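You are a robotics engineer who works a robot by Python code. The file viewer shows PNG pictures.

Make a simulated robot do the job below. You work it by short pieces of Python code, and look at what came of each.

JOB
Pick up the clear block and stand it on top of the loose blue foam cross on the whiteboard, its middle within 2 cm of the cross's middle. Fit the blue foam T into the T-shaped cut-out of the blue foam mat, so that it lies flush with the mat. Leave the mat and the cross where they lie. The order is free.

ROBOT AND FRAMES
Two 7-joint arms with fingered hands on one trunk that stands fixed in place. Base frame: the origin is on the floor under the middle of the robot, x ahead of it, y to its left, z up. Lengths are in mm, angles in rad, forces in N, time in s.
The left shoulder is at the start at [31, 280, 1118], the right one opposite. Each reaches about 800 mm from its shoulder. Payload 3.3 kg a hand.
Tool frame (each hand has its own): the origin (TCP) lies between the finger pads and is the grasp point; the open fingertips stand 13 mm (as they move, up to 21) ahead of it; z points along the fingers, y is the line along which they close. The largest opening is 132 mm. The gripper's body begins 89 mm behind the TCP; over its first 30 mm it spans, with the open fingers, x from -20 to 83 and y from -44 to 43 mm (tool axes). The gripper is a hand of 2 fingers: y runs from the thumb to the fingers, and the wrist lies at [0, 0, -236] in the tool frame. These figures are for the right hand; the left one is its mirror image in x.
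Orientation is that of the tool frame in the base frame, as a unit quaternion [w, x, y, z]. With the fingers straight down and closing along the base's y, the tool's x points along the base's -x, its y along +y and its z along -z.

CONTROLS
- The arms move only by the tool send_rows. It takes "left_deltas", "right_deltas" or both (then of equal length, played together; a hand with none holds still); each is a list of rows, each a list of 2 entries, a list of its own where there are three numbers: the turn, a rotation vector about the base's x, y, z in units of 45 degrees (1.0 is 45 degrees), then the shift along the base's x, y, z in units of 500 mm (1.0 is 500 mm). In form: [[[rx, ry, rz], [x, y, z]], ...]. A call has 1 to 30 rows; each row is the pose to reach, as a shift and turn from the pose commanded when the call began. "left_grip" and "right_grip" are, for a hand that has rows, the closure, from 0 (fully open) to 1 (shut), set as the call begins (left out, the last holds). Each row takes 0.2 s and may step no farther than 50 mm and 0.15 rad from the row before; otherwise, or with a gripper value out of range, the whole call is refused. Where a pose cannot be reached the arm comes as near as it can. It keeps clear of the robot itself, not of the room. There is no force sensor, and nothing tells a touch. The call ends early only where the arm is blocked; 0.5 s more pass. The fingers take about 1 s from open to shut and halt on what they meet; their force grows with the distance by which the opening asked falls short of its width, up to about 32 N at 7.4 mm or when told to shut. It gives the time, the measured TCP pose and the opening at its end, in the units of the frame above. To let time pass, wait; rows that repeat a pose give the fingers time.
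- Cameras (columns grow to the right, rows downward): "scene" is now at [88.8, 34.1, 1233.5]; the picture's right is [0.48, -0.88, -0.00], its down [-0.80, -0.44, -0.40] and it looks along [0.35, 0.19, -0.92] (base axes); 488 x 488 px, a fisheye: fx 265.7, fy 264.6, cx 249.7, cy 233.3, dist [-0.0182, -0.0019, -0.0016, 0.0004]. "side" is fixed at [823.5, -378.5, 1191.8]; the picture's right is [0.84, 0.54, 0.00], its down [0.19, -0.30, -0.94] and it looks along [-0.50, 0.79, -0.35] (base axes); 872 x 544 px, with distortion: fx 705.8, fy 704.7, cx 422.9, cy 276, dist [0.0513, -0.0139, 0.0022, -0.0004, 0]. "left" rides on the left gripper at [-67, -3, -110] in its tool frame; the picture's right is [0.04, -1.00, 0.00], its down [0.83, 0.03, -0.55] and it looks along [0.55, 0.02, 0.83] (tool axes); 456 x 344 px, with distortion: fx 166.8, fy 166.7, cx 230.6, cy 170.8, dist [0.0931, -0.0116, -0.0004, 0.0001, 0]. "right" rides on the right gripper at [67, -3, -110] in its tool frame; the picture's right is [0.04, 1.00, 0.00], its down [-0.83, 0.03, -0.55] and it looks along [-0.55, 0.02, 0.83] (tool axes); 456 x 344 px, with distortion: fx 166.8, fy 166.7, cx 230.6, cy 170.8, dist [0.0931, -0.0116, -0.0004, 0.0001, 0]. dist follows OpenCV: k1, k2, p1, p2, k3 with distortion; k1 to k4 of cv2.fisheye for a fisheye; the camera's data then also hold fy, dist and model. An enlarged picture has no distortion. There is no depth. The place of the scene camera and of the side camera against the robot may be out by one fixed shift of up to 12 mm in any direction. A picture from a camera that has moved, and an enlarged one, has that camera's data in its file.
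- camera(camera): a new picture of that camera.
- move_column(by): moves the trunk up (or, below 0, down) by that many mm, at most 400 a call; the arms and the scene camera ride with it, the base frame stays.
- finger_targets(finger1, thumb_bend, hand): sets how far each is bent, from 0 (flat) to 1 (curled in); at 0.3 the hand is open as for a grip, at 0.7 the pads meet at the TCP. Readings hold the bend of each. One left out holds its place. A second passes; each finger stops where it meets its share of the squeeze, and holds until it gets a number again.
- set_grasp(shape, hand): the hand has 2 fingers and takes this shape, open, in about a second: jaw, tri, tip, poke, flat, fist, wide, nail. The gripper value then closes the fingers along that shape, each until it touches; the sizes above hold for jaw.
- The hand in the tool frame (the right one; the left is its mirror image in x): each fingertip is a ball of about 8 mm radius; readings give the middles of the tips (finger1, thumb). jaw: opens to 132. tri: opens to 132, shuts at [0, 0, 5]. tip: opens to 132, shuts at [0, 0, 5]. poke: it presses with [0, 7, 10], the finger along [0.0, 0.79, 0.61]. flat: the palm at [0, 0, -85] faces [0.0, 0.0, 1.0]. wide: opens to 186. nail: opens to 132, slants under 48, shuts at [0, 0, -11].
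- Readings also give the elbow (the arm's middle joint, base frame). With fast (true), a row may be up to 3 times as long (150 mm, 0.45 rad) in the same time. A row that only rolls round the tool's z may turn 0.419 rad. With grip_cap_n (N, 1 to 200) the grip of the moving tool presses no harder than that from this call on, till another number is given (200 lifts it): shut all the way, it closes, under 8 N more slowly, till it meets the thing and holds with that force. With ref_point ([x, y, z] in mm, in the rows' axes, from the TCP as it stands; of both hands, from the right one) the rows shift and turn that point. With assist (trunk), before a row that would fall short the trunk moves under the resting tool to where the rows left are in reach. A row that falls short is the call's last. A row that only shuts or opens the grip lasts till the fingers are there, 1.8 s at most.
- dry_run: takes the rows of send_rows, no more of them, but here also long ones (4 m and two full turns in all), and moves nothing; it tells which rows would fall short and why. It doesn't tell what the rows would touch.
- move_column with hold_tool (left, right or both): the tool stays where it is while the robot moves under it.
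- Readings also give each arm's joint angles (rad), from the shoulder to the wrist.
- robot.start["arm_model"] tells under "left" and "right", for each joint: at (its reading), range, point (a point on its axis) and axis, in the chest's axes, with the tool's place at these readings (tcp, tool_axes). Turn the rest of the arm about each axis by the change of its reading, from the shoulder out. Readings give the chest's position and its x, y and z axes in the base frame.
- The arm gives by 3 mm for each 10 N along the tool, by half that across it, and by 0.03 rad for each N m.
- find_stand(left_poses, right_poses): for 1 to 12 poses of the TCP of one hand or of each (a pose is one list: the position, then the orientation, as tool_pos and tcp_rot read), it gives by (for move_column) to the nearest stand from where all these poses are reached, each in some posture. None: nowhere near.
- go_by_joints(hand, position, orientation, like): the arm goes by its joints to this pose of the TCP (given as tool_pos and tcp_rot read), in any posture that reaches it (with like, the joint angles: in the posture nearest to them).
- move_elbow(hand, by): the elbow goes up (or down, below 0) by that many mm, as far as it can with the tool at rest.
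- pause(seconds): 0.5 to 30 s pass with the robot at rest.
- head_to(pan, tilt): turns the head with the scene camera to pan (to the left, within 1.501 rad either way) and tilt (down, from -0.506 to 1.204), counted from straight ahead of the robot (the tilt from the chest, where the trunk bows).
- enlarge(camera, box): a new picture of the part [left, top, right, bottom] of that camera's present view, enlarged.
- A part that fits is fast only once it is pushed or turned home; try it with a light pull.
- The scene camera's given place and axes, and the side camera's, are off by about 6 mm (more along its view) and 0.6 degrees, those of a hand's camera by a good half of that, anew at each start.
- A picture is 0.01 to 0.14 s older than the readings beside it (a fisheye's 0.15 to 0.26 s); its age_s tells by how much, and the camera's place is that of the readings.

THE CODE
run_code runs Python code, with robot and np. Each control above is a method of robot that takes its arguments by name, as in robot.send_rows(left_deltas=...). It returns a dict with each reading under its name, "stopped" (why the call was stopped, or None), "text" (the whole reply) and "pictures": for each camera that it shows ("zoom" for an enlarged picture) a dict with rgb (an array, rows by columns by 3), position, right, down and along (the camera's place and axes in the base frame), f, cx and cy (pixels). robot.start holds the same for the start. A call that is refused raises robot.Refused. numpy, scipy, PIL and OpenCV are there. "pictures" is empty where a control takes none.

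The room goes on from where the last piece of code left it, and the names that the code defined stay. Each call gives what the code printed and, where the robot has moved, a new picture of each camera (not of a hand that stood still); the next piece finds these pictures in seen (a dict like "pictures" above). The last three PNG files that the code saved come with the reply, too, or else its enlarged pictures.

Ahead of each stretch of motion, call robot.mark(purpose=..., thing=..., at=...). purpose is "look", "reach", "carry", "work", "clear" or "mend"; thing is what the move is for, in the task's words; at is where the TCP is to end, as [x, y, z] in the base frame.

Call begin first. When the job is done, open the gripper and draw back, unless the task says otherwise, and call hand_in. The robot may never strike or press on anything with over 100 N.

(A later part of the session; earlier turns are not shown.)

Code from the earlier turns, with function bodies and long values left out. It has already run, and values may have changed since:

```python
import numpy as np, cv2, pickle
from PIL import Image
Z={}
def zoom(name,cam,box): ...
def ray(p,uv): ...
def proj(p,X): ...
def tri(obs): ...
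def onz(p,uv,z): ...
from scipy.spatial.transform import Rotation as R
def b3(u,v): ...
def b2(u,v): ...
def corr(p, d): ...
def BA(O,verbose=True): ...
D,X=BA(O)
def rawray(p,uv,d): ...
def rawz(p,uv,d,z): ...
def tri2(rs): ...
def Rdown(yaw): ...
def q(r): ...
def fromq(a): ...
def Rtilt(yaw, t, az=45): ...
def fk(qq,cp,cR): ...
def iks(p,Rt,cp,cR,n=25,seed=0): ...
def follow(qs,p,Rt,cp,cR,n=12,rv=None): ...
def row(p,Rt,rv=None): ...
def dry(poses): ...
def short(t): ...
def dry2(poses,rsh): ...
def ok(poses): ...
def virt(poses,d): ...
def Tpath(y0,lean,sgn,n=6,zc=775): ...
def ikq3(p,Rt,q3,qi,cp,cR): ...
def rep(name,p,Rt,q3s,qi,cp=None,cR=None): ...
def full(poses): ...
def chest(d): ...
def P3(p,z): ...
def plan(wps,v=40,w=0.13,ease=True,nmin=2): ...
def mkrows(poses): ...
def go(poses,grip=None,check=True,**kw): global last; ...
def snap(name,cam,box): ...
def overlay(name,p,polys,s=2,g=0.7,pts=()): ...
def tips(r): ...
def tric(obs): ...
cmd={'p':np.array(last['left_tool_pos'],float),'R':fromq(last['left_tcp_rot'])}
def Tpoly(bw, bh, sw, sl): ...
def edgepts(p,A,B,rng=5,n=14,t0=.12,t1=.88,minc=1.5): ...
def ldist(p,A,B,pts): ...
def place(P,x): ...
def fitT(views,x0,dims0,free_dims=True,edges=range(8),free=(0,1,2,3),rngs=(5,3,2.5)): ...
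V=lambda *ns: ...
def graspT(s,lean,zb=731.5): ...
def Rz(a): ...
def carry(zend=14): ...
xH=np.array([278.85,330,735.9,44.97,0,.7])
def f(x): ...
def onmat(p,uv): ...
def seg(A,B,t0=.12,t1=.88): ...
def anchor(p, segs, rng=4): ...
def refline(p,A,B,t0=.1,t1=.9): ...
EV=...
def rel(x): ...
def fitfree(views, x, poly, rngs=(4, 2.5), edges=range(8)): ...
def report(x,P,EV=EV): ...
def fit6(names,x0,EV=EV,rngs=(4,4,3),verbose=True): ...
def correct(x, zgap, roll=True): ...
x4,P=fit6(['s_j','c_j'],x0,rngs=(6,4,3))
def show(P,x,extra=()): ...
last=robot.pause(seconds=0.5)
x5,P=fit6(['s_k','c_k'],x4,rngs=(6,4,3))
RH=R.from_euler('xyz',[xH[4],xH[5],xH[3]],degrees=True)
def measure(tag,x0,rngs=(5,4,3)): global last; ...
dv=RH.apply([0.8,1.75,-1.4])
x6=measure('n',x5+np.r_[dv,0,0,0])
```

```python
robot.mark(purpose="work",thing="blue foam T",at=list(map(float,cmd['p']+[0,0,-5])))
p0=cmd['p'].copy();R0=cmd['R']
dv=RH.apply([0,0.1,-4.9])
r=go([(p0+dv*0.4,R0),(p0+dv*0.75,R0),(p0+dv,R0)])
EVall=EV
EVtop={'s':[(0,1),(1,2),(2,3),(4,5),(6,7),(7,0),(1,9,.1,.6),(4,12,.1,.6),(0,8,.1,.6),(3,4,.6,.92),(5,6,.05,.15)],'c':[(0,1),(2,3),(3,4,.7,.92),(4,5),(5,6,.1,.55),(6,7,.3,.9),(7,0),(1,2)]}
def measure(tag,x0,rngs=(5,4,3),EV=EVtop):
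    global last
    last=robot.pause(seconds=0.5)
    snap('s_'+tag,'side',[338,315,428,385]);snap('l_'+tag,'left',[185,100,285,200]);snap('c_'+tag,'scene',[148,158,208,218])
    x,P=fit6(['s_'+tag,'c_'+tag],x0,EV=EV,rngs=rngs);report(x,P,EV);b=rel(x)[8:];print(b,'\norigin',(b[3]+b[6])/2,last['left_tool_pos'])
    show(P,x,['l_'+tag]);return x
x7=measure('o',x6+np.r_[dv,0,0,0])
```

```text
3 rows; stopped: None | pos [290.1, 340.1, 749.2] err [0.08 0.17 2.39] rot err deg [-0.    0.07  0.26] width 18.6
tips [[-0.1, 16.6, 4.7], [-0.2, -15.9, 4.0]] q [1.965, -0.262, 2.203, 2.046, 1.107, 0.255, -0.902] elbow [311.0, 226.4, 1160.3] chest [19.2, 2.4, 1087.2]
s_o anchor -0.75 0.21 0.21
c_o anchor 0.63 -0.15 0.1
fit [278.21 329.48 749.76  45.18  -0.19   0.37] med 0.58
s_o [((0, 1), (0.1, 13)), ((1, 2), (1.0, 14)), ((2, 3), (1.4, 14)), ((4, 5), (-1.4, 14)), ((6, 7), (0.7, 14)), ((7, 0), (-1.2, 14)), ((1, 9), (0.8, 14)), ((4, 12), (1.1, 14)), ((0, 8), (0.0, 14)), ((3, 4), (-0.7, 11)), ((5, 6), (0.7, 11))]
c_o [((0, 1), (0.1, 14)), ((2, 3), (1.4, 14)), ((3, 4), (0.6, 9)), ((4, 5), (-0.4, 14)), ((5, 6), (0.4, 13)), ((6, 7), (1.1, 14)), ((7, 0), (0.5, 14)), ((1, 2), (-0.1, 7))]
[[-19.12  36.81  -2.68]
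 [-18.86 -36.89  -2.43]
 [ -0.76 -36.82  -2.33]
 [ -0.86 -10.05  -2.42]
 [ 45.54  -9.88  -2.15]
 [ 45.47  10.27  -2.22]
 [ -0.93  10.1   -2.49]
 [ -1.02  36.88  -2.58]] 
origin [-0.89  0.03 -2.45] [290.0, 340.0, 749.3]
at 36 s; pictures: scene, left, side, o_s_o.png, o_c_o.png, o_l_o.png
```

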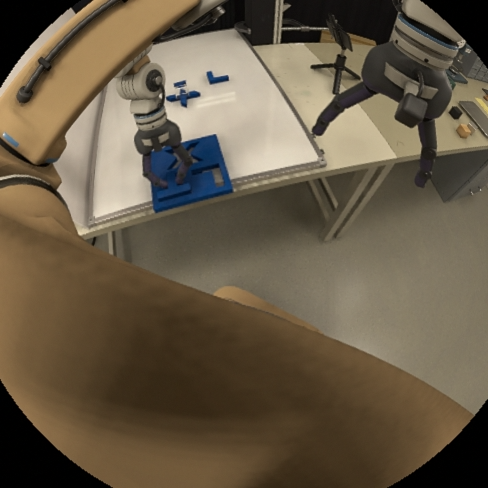

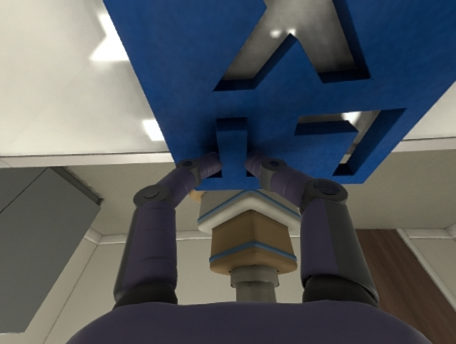

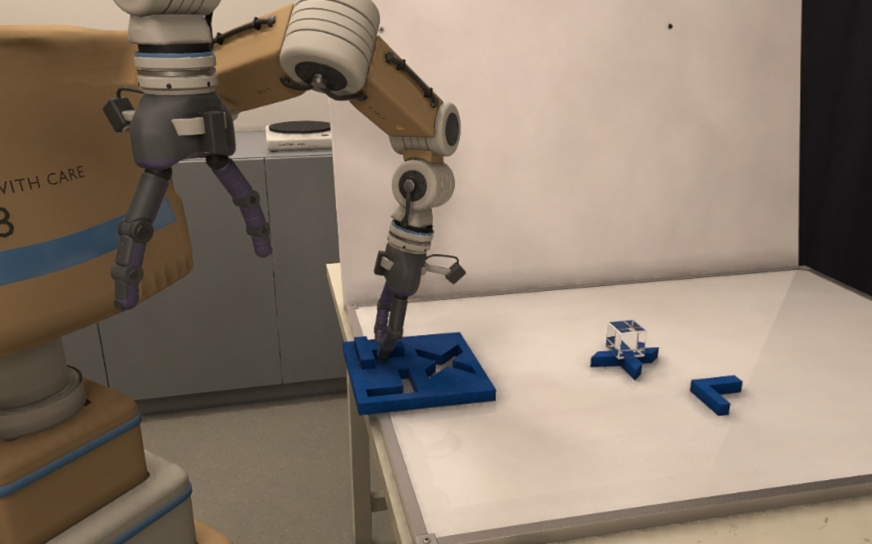

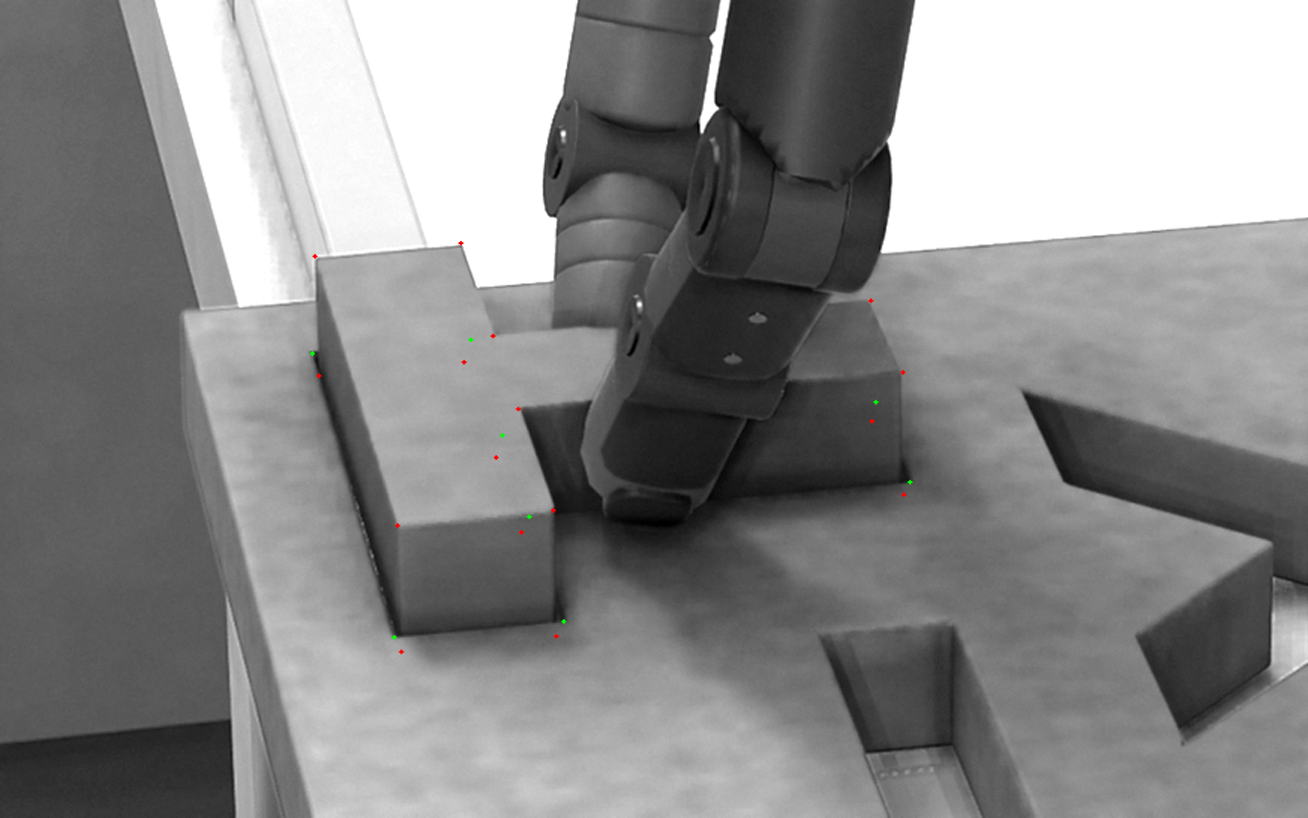

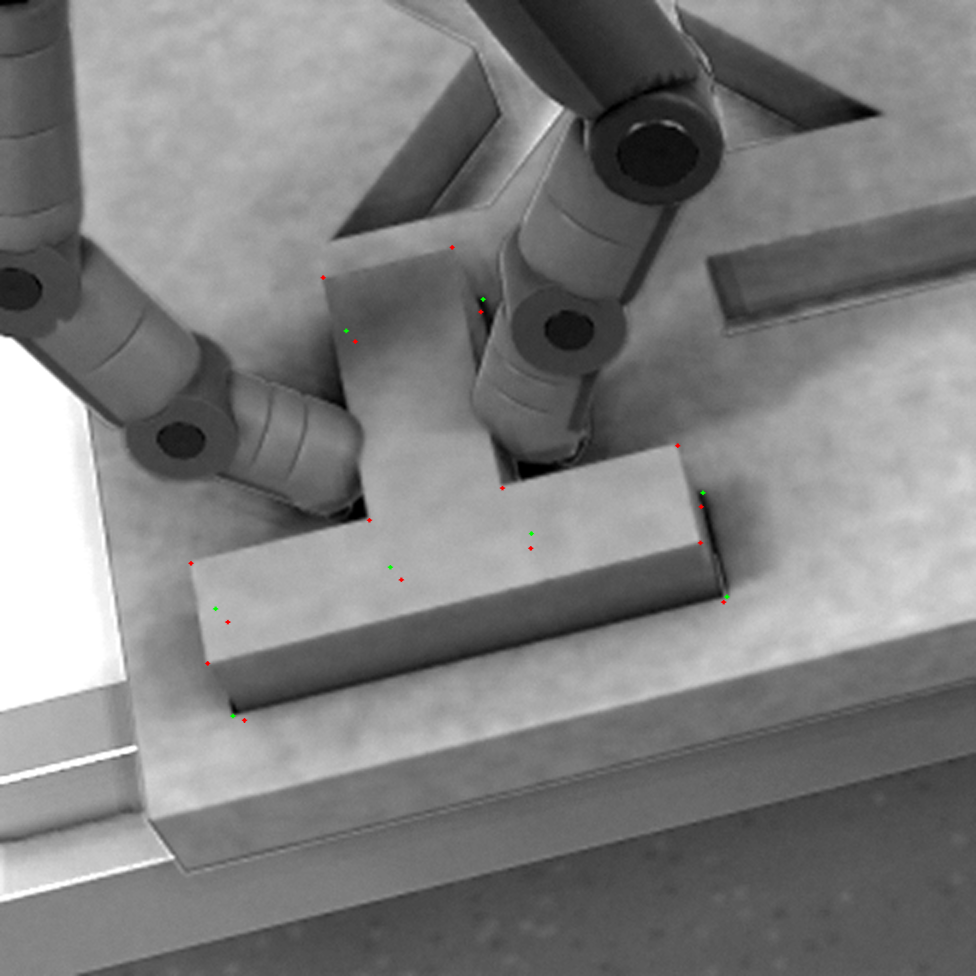

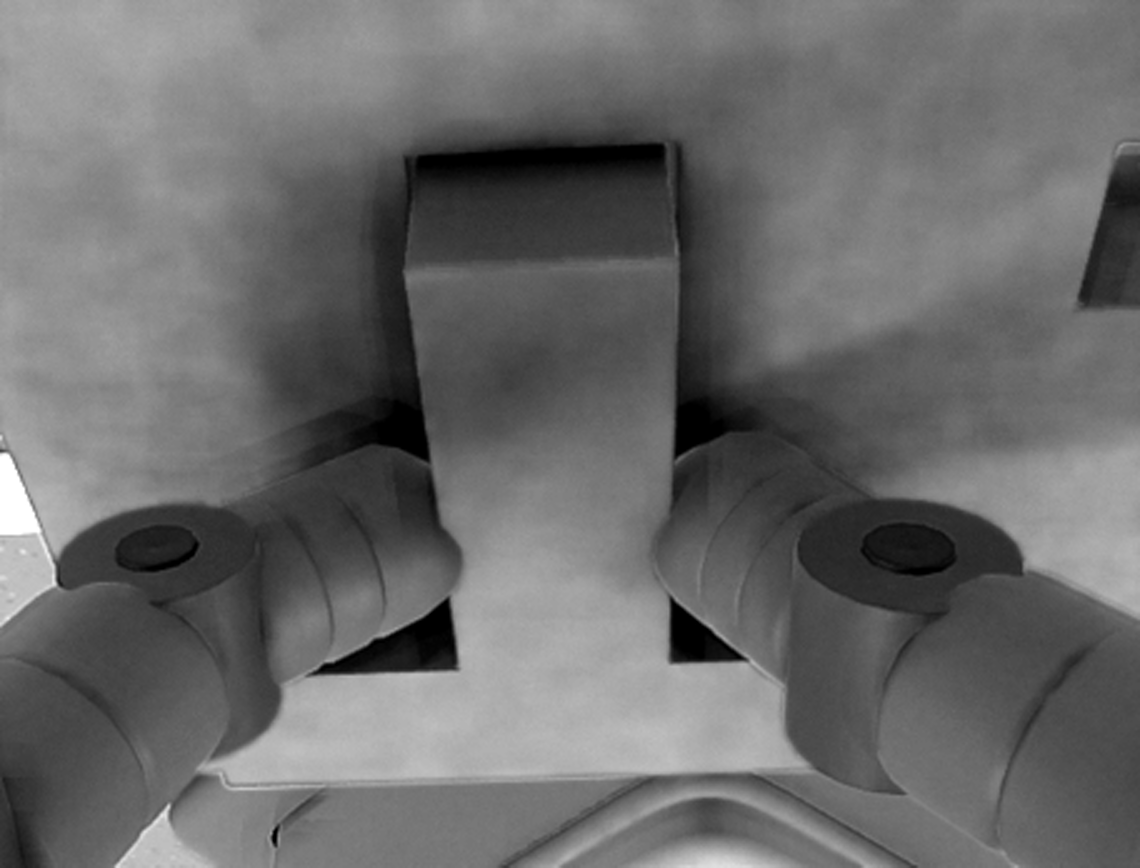

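```python
robot.mark(purpose="clear",thing="blue foam T",at=list(map(float,cmd['p'])))
r=go([(cmd['p'].copy(),cmd['R'])],grip=0.74,check=False)
last=robot.pause(seconds=0.5)
snap('s_p','side',[338,315,428,385]);snap('l_p','left',[170,95,300,210]);snap('c_p','scene',[148,158,208,218])
for n in ['s_p','l_p','c_p']:
    a=Z[n]['rgb'].astype(float);b=np.clip((a[...,2]-15)/125,0,1)*255;sc=1.5 if n[0]=='s' else 2
    Image.fromarray(cv2.resize(b.astype(np.uint8),None,fx=sc,fy=sc,interpolation=cv2.INTER_CUBIC)).save('o_'+n+'.png')
```

```text
1 rows; stopped: None | pos [290.0, 340.0, 749.3] err [-0.02  0.07  2.49] rot err deg [-0.    0.07  0.26] width 34.7
tips [[0.2, 24.2, 5.1], [0.5, -24.9, 4.2]] q [1.965, -0.262, 2.201, 2.046, 1.107, 0.255, -0.902] elbow [311.0, 226.4, 1160.3] chest [19.2, 2.4, 1087.2]
at 38 s; pictures: scene, left, side, o_s_p.png, o_l_p.png, o_c_p.png
```

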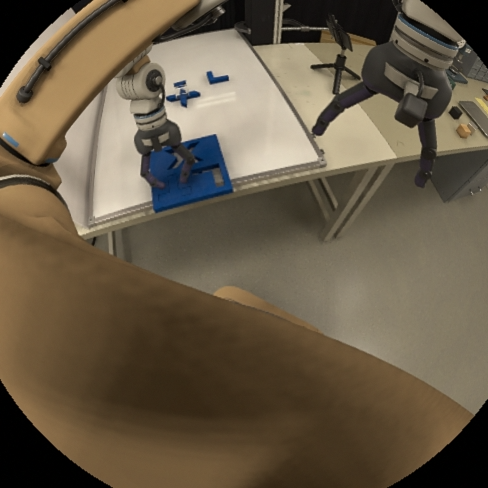

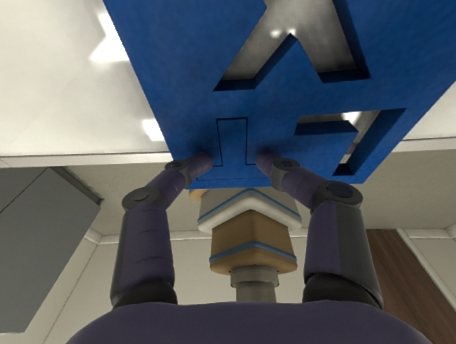

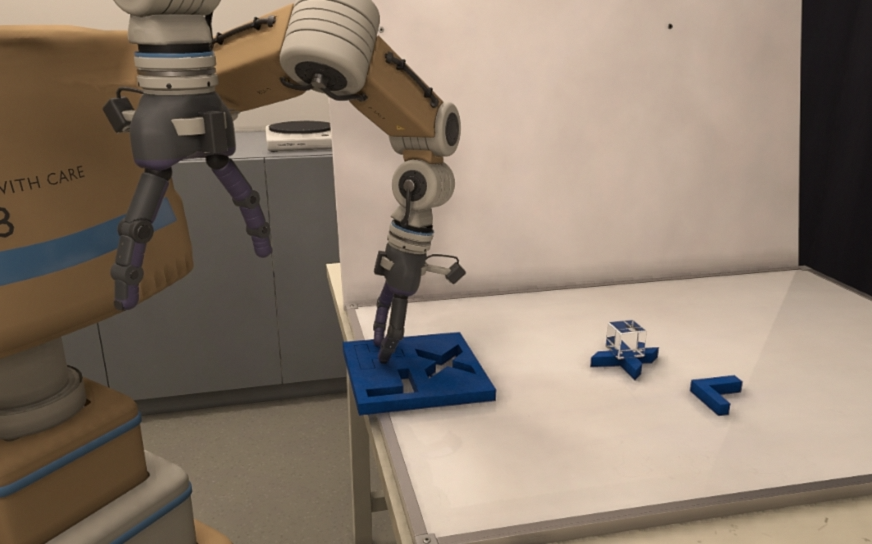

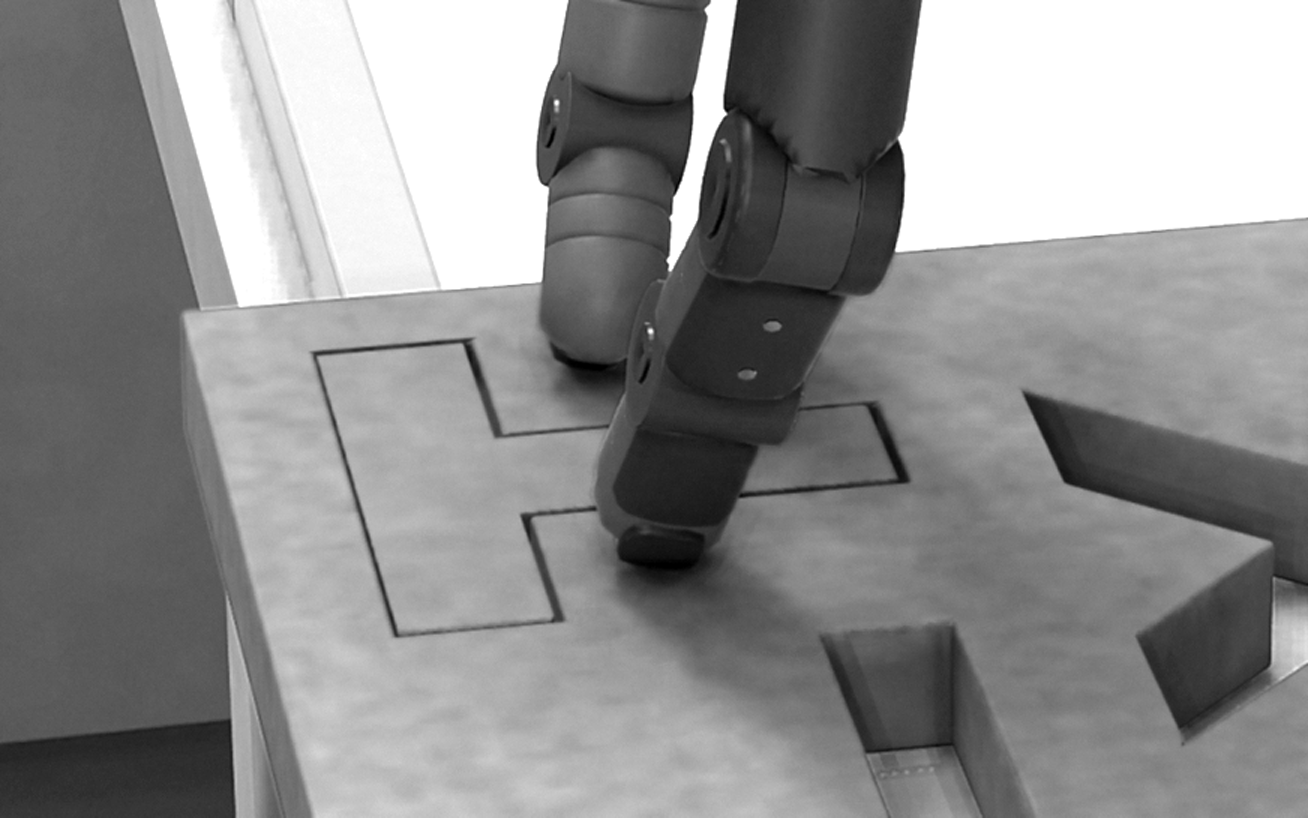

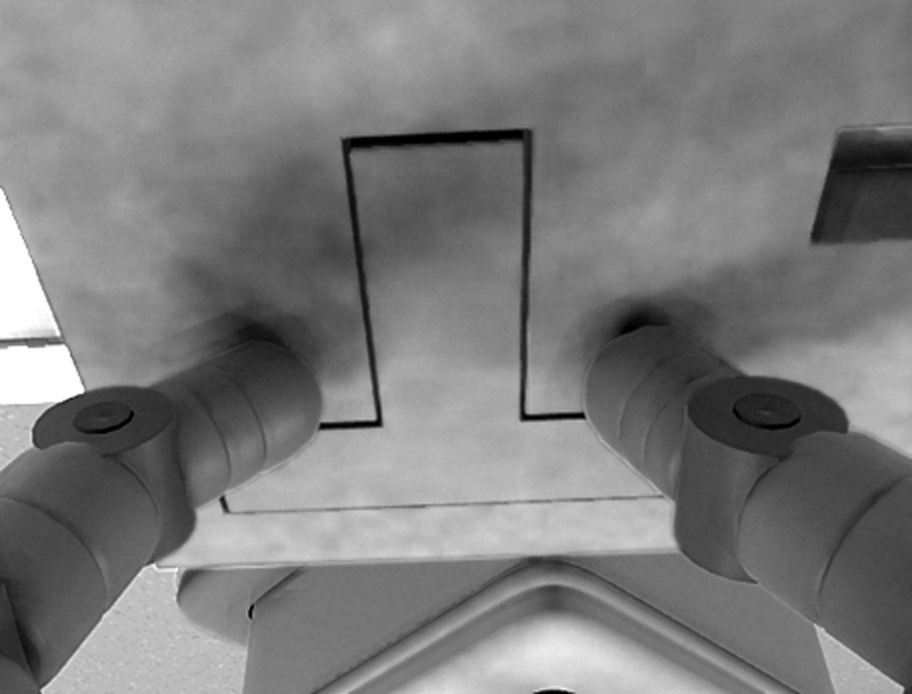

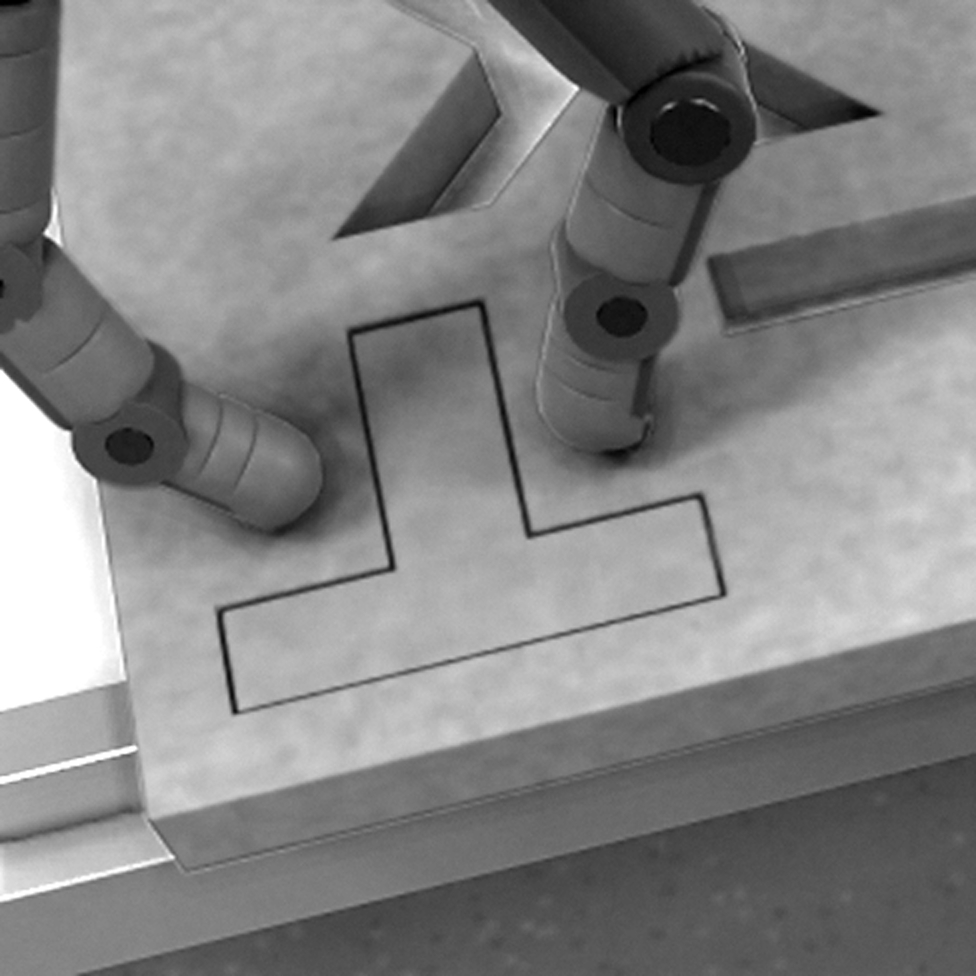

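```python
p0=cmd['p'].copy();R0=cmd['R']
robot.mark(purpose="clear",thing="blue foam T",at=[335,385,880])
r=go([(p0+[1,1,10],R0),(p0+[5,5,32],R0)])
r=go(plan([([335,385,880],Rtilt(45,5,225))],v=35),grip=0.0,grip_cap_n=200)
last=robot.pause(seconds=0.5)
snap('s_z','side',[335,305,505,420]);snap('s_zx','side',[580,300,670,385]);snap('c_z','scene',[140,120,245,220]);snap('c_zx','scene',[155,70,210,120])
overlay('o1',V('s_z')[0],[([X[k] for k in 'ABCD'],(255,0,0))],1)
Xq=[X['X%d'%i] for i in range(1,5)]
overlay('o2',V('s_zx')[0],[(Xq,(255,0,0))],1);overlay('o3',V('c_zx')[0],[(Xq,(255,0,0))],2)
```

```text
2 rows; stopped: None | pos [293.8, 346.9, 781.3] err [-1.22  1.97  2.49] rot err deg [ 0.05 -0.05  0.22] width 34.7
tips [[0.2, 24.2, 5.1], [0.5, -24.9, 4.2]] q [2.042, -0.269, 2.152, 2.058, 1.141, 0.344, -0.906] elbow [305.3, 227.5, 1182.1] chest [19.1, 2.4, 1087.2]
6 rows; stopped: None | pos [334.3, 385.2, 880.0] err [-0.7  0.2  0. ] rot err deg [ 0.03  0.09 -0.4 ] width 130.8
tips [[-0.4, 73.1, 5.5], [-0.4, -75.8, 3.7]] q [2.276, -0.309, 2.0, 2.014, 1.173, 0.52, -0.873] elbow [269.4, 217.0, 1244.6] chest [18.0, 0.8, 1087.5]
at 41 s; pictures: scene, left, side, o1.png, o2.png, o3.png
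```

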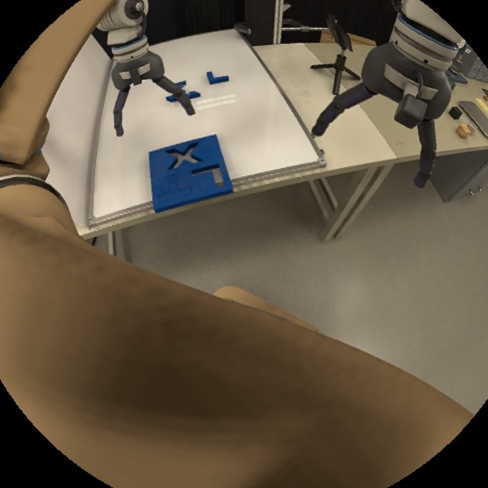

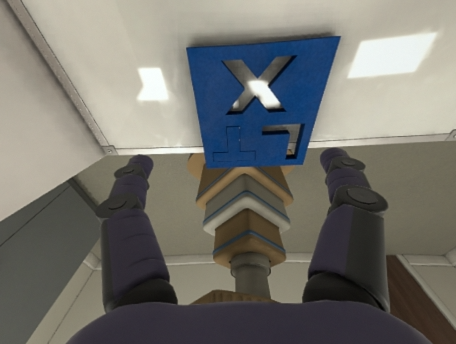

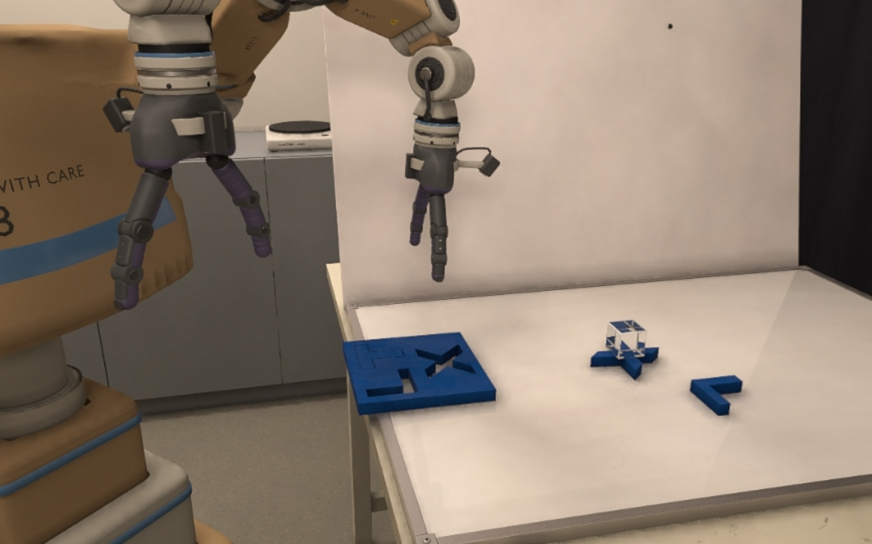

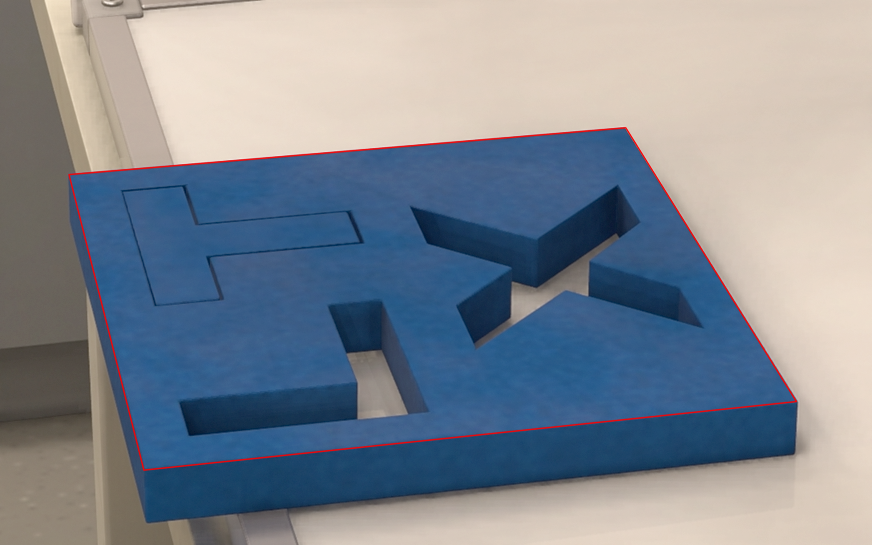

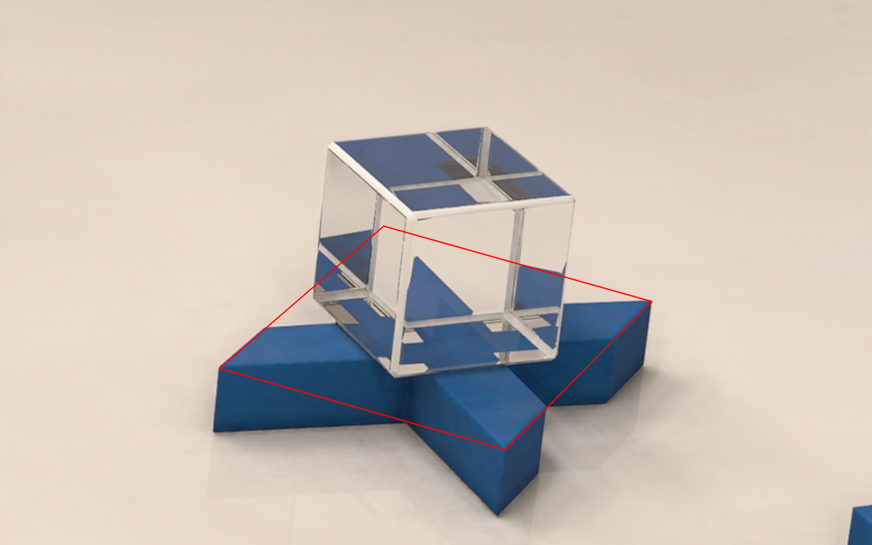

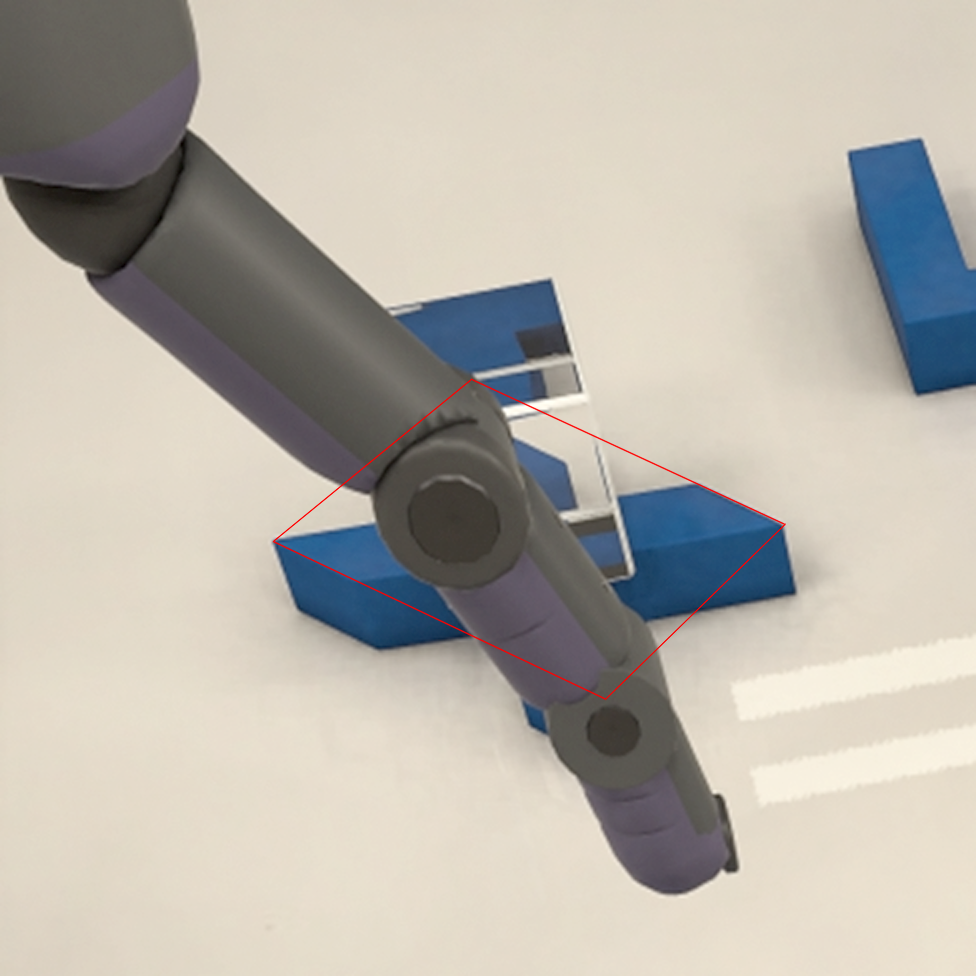

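```python
p=V('s_zx')[0]
c=np.mean([onz(p,u,772.9) for u in [(330,143),(413,217),(575,197),(489,127)]],0);xc=np.mean(Xq,0)
print(c,xc,np.linalg.norm((c-xc)[:2]))
```

```text
[572.42 536.86 772.9 ] [574.19 535.36 734.4 ] 2.324560674530036
at 41 s; pictures: none, as the robot has not moved
```

Request:
hand_in()

```text
Handed in.
```

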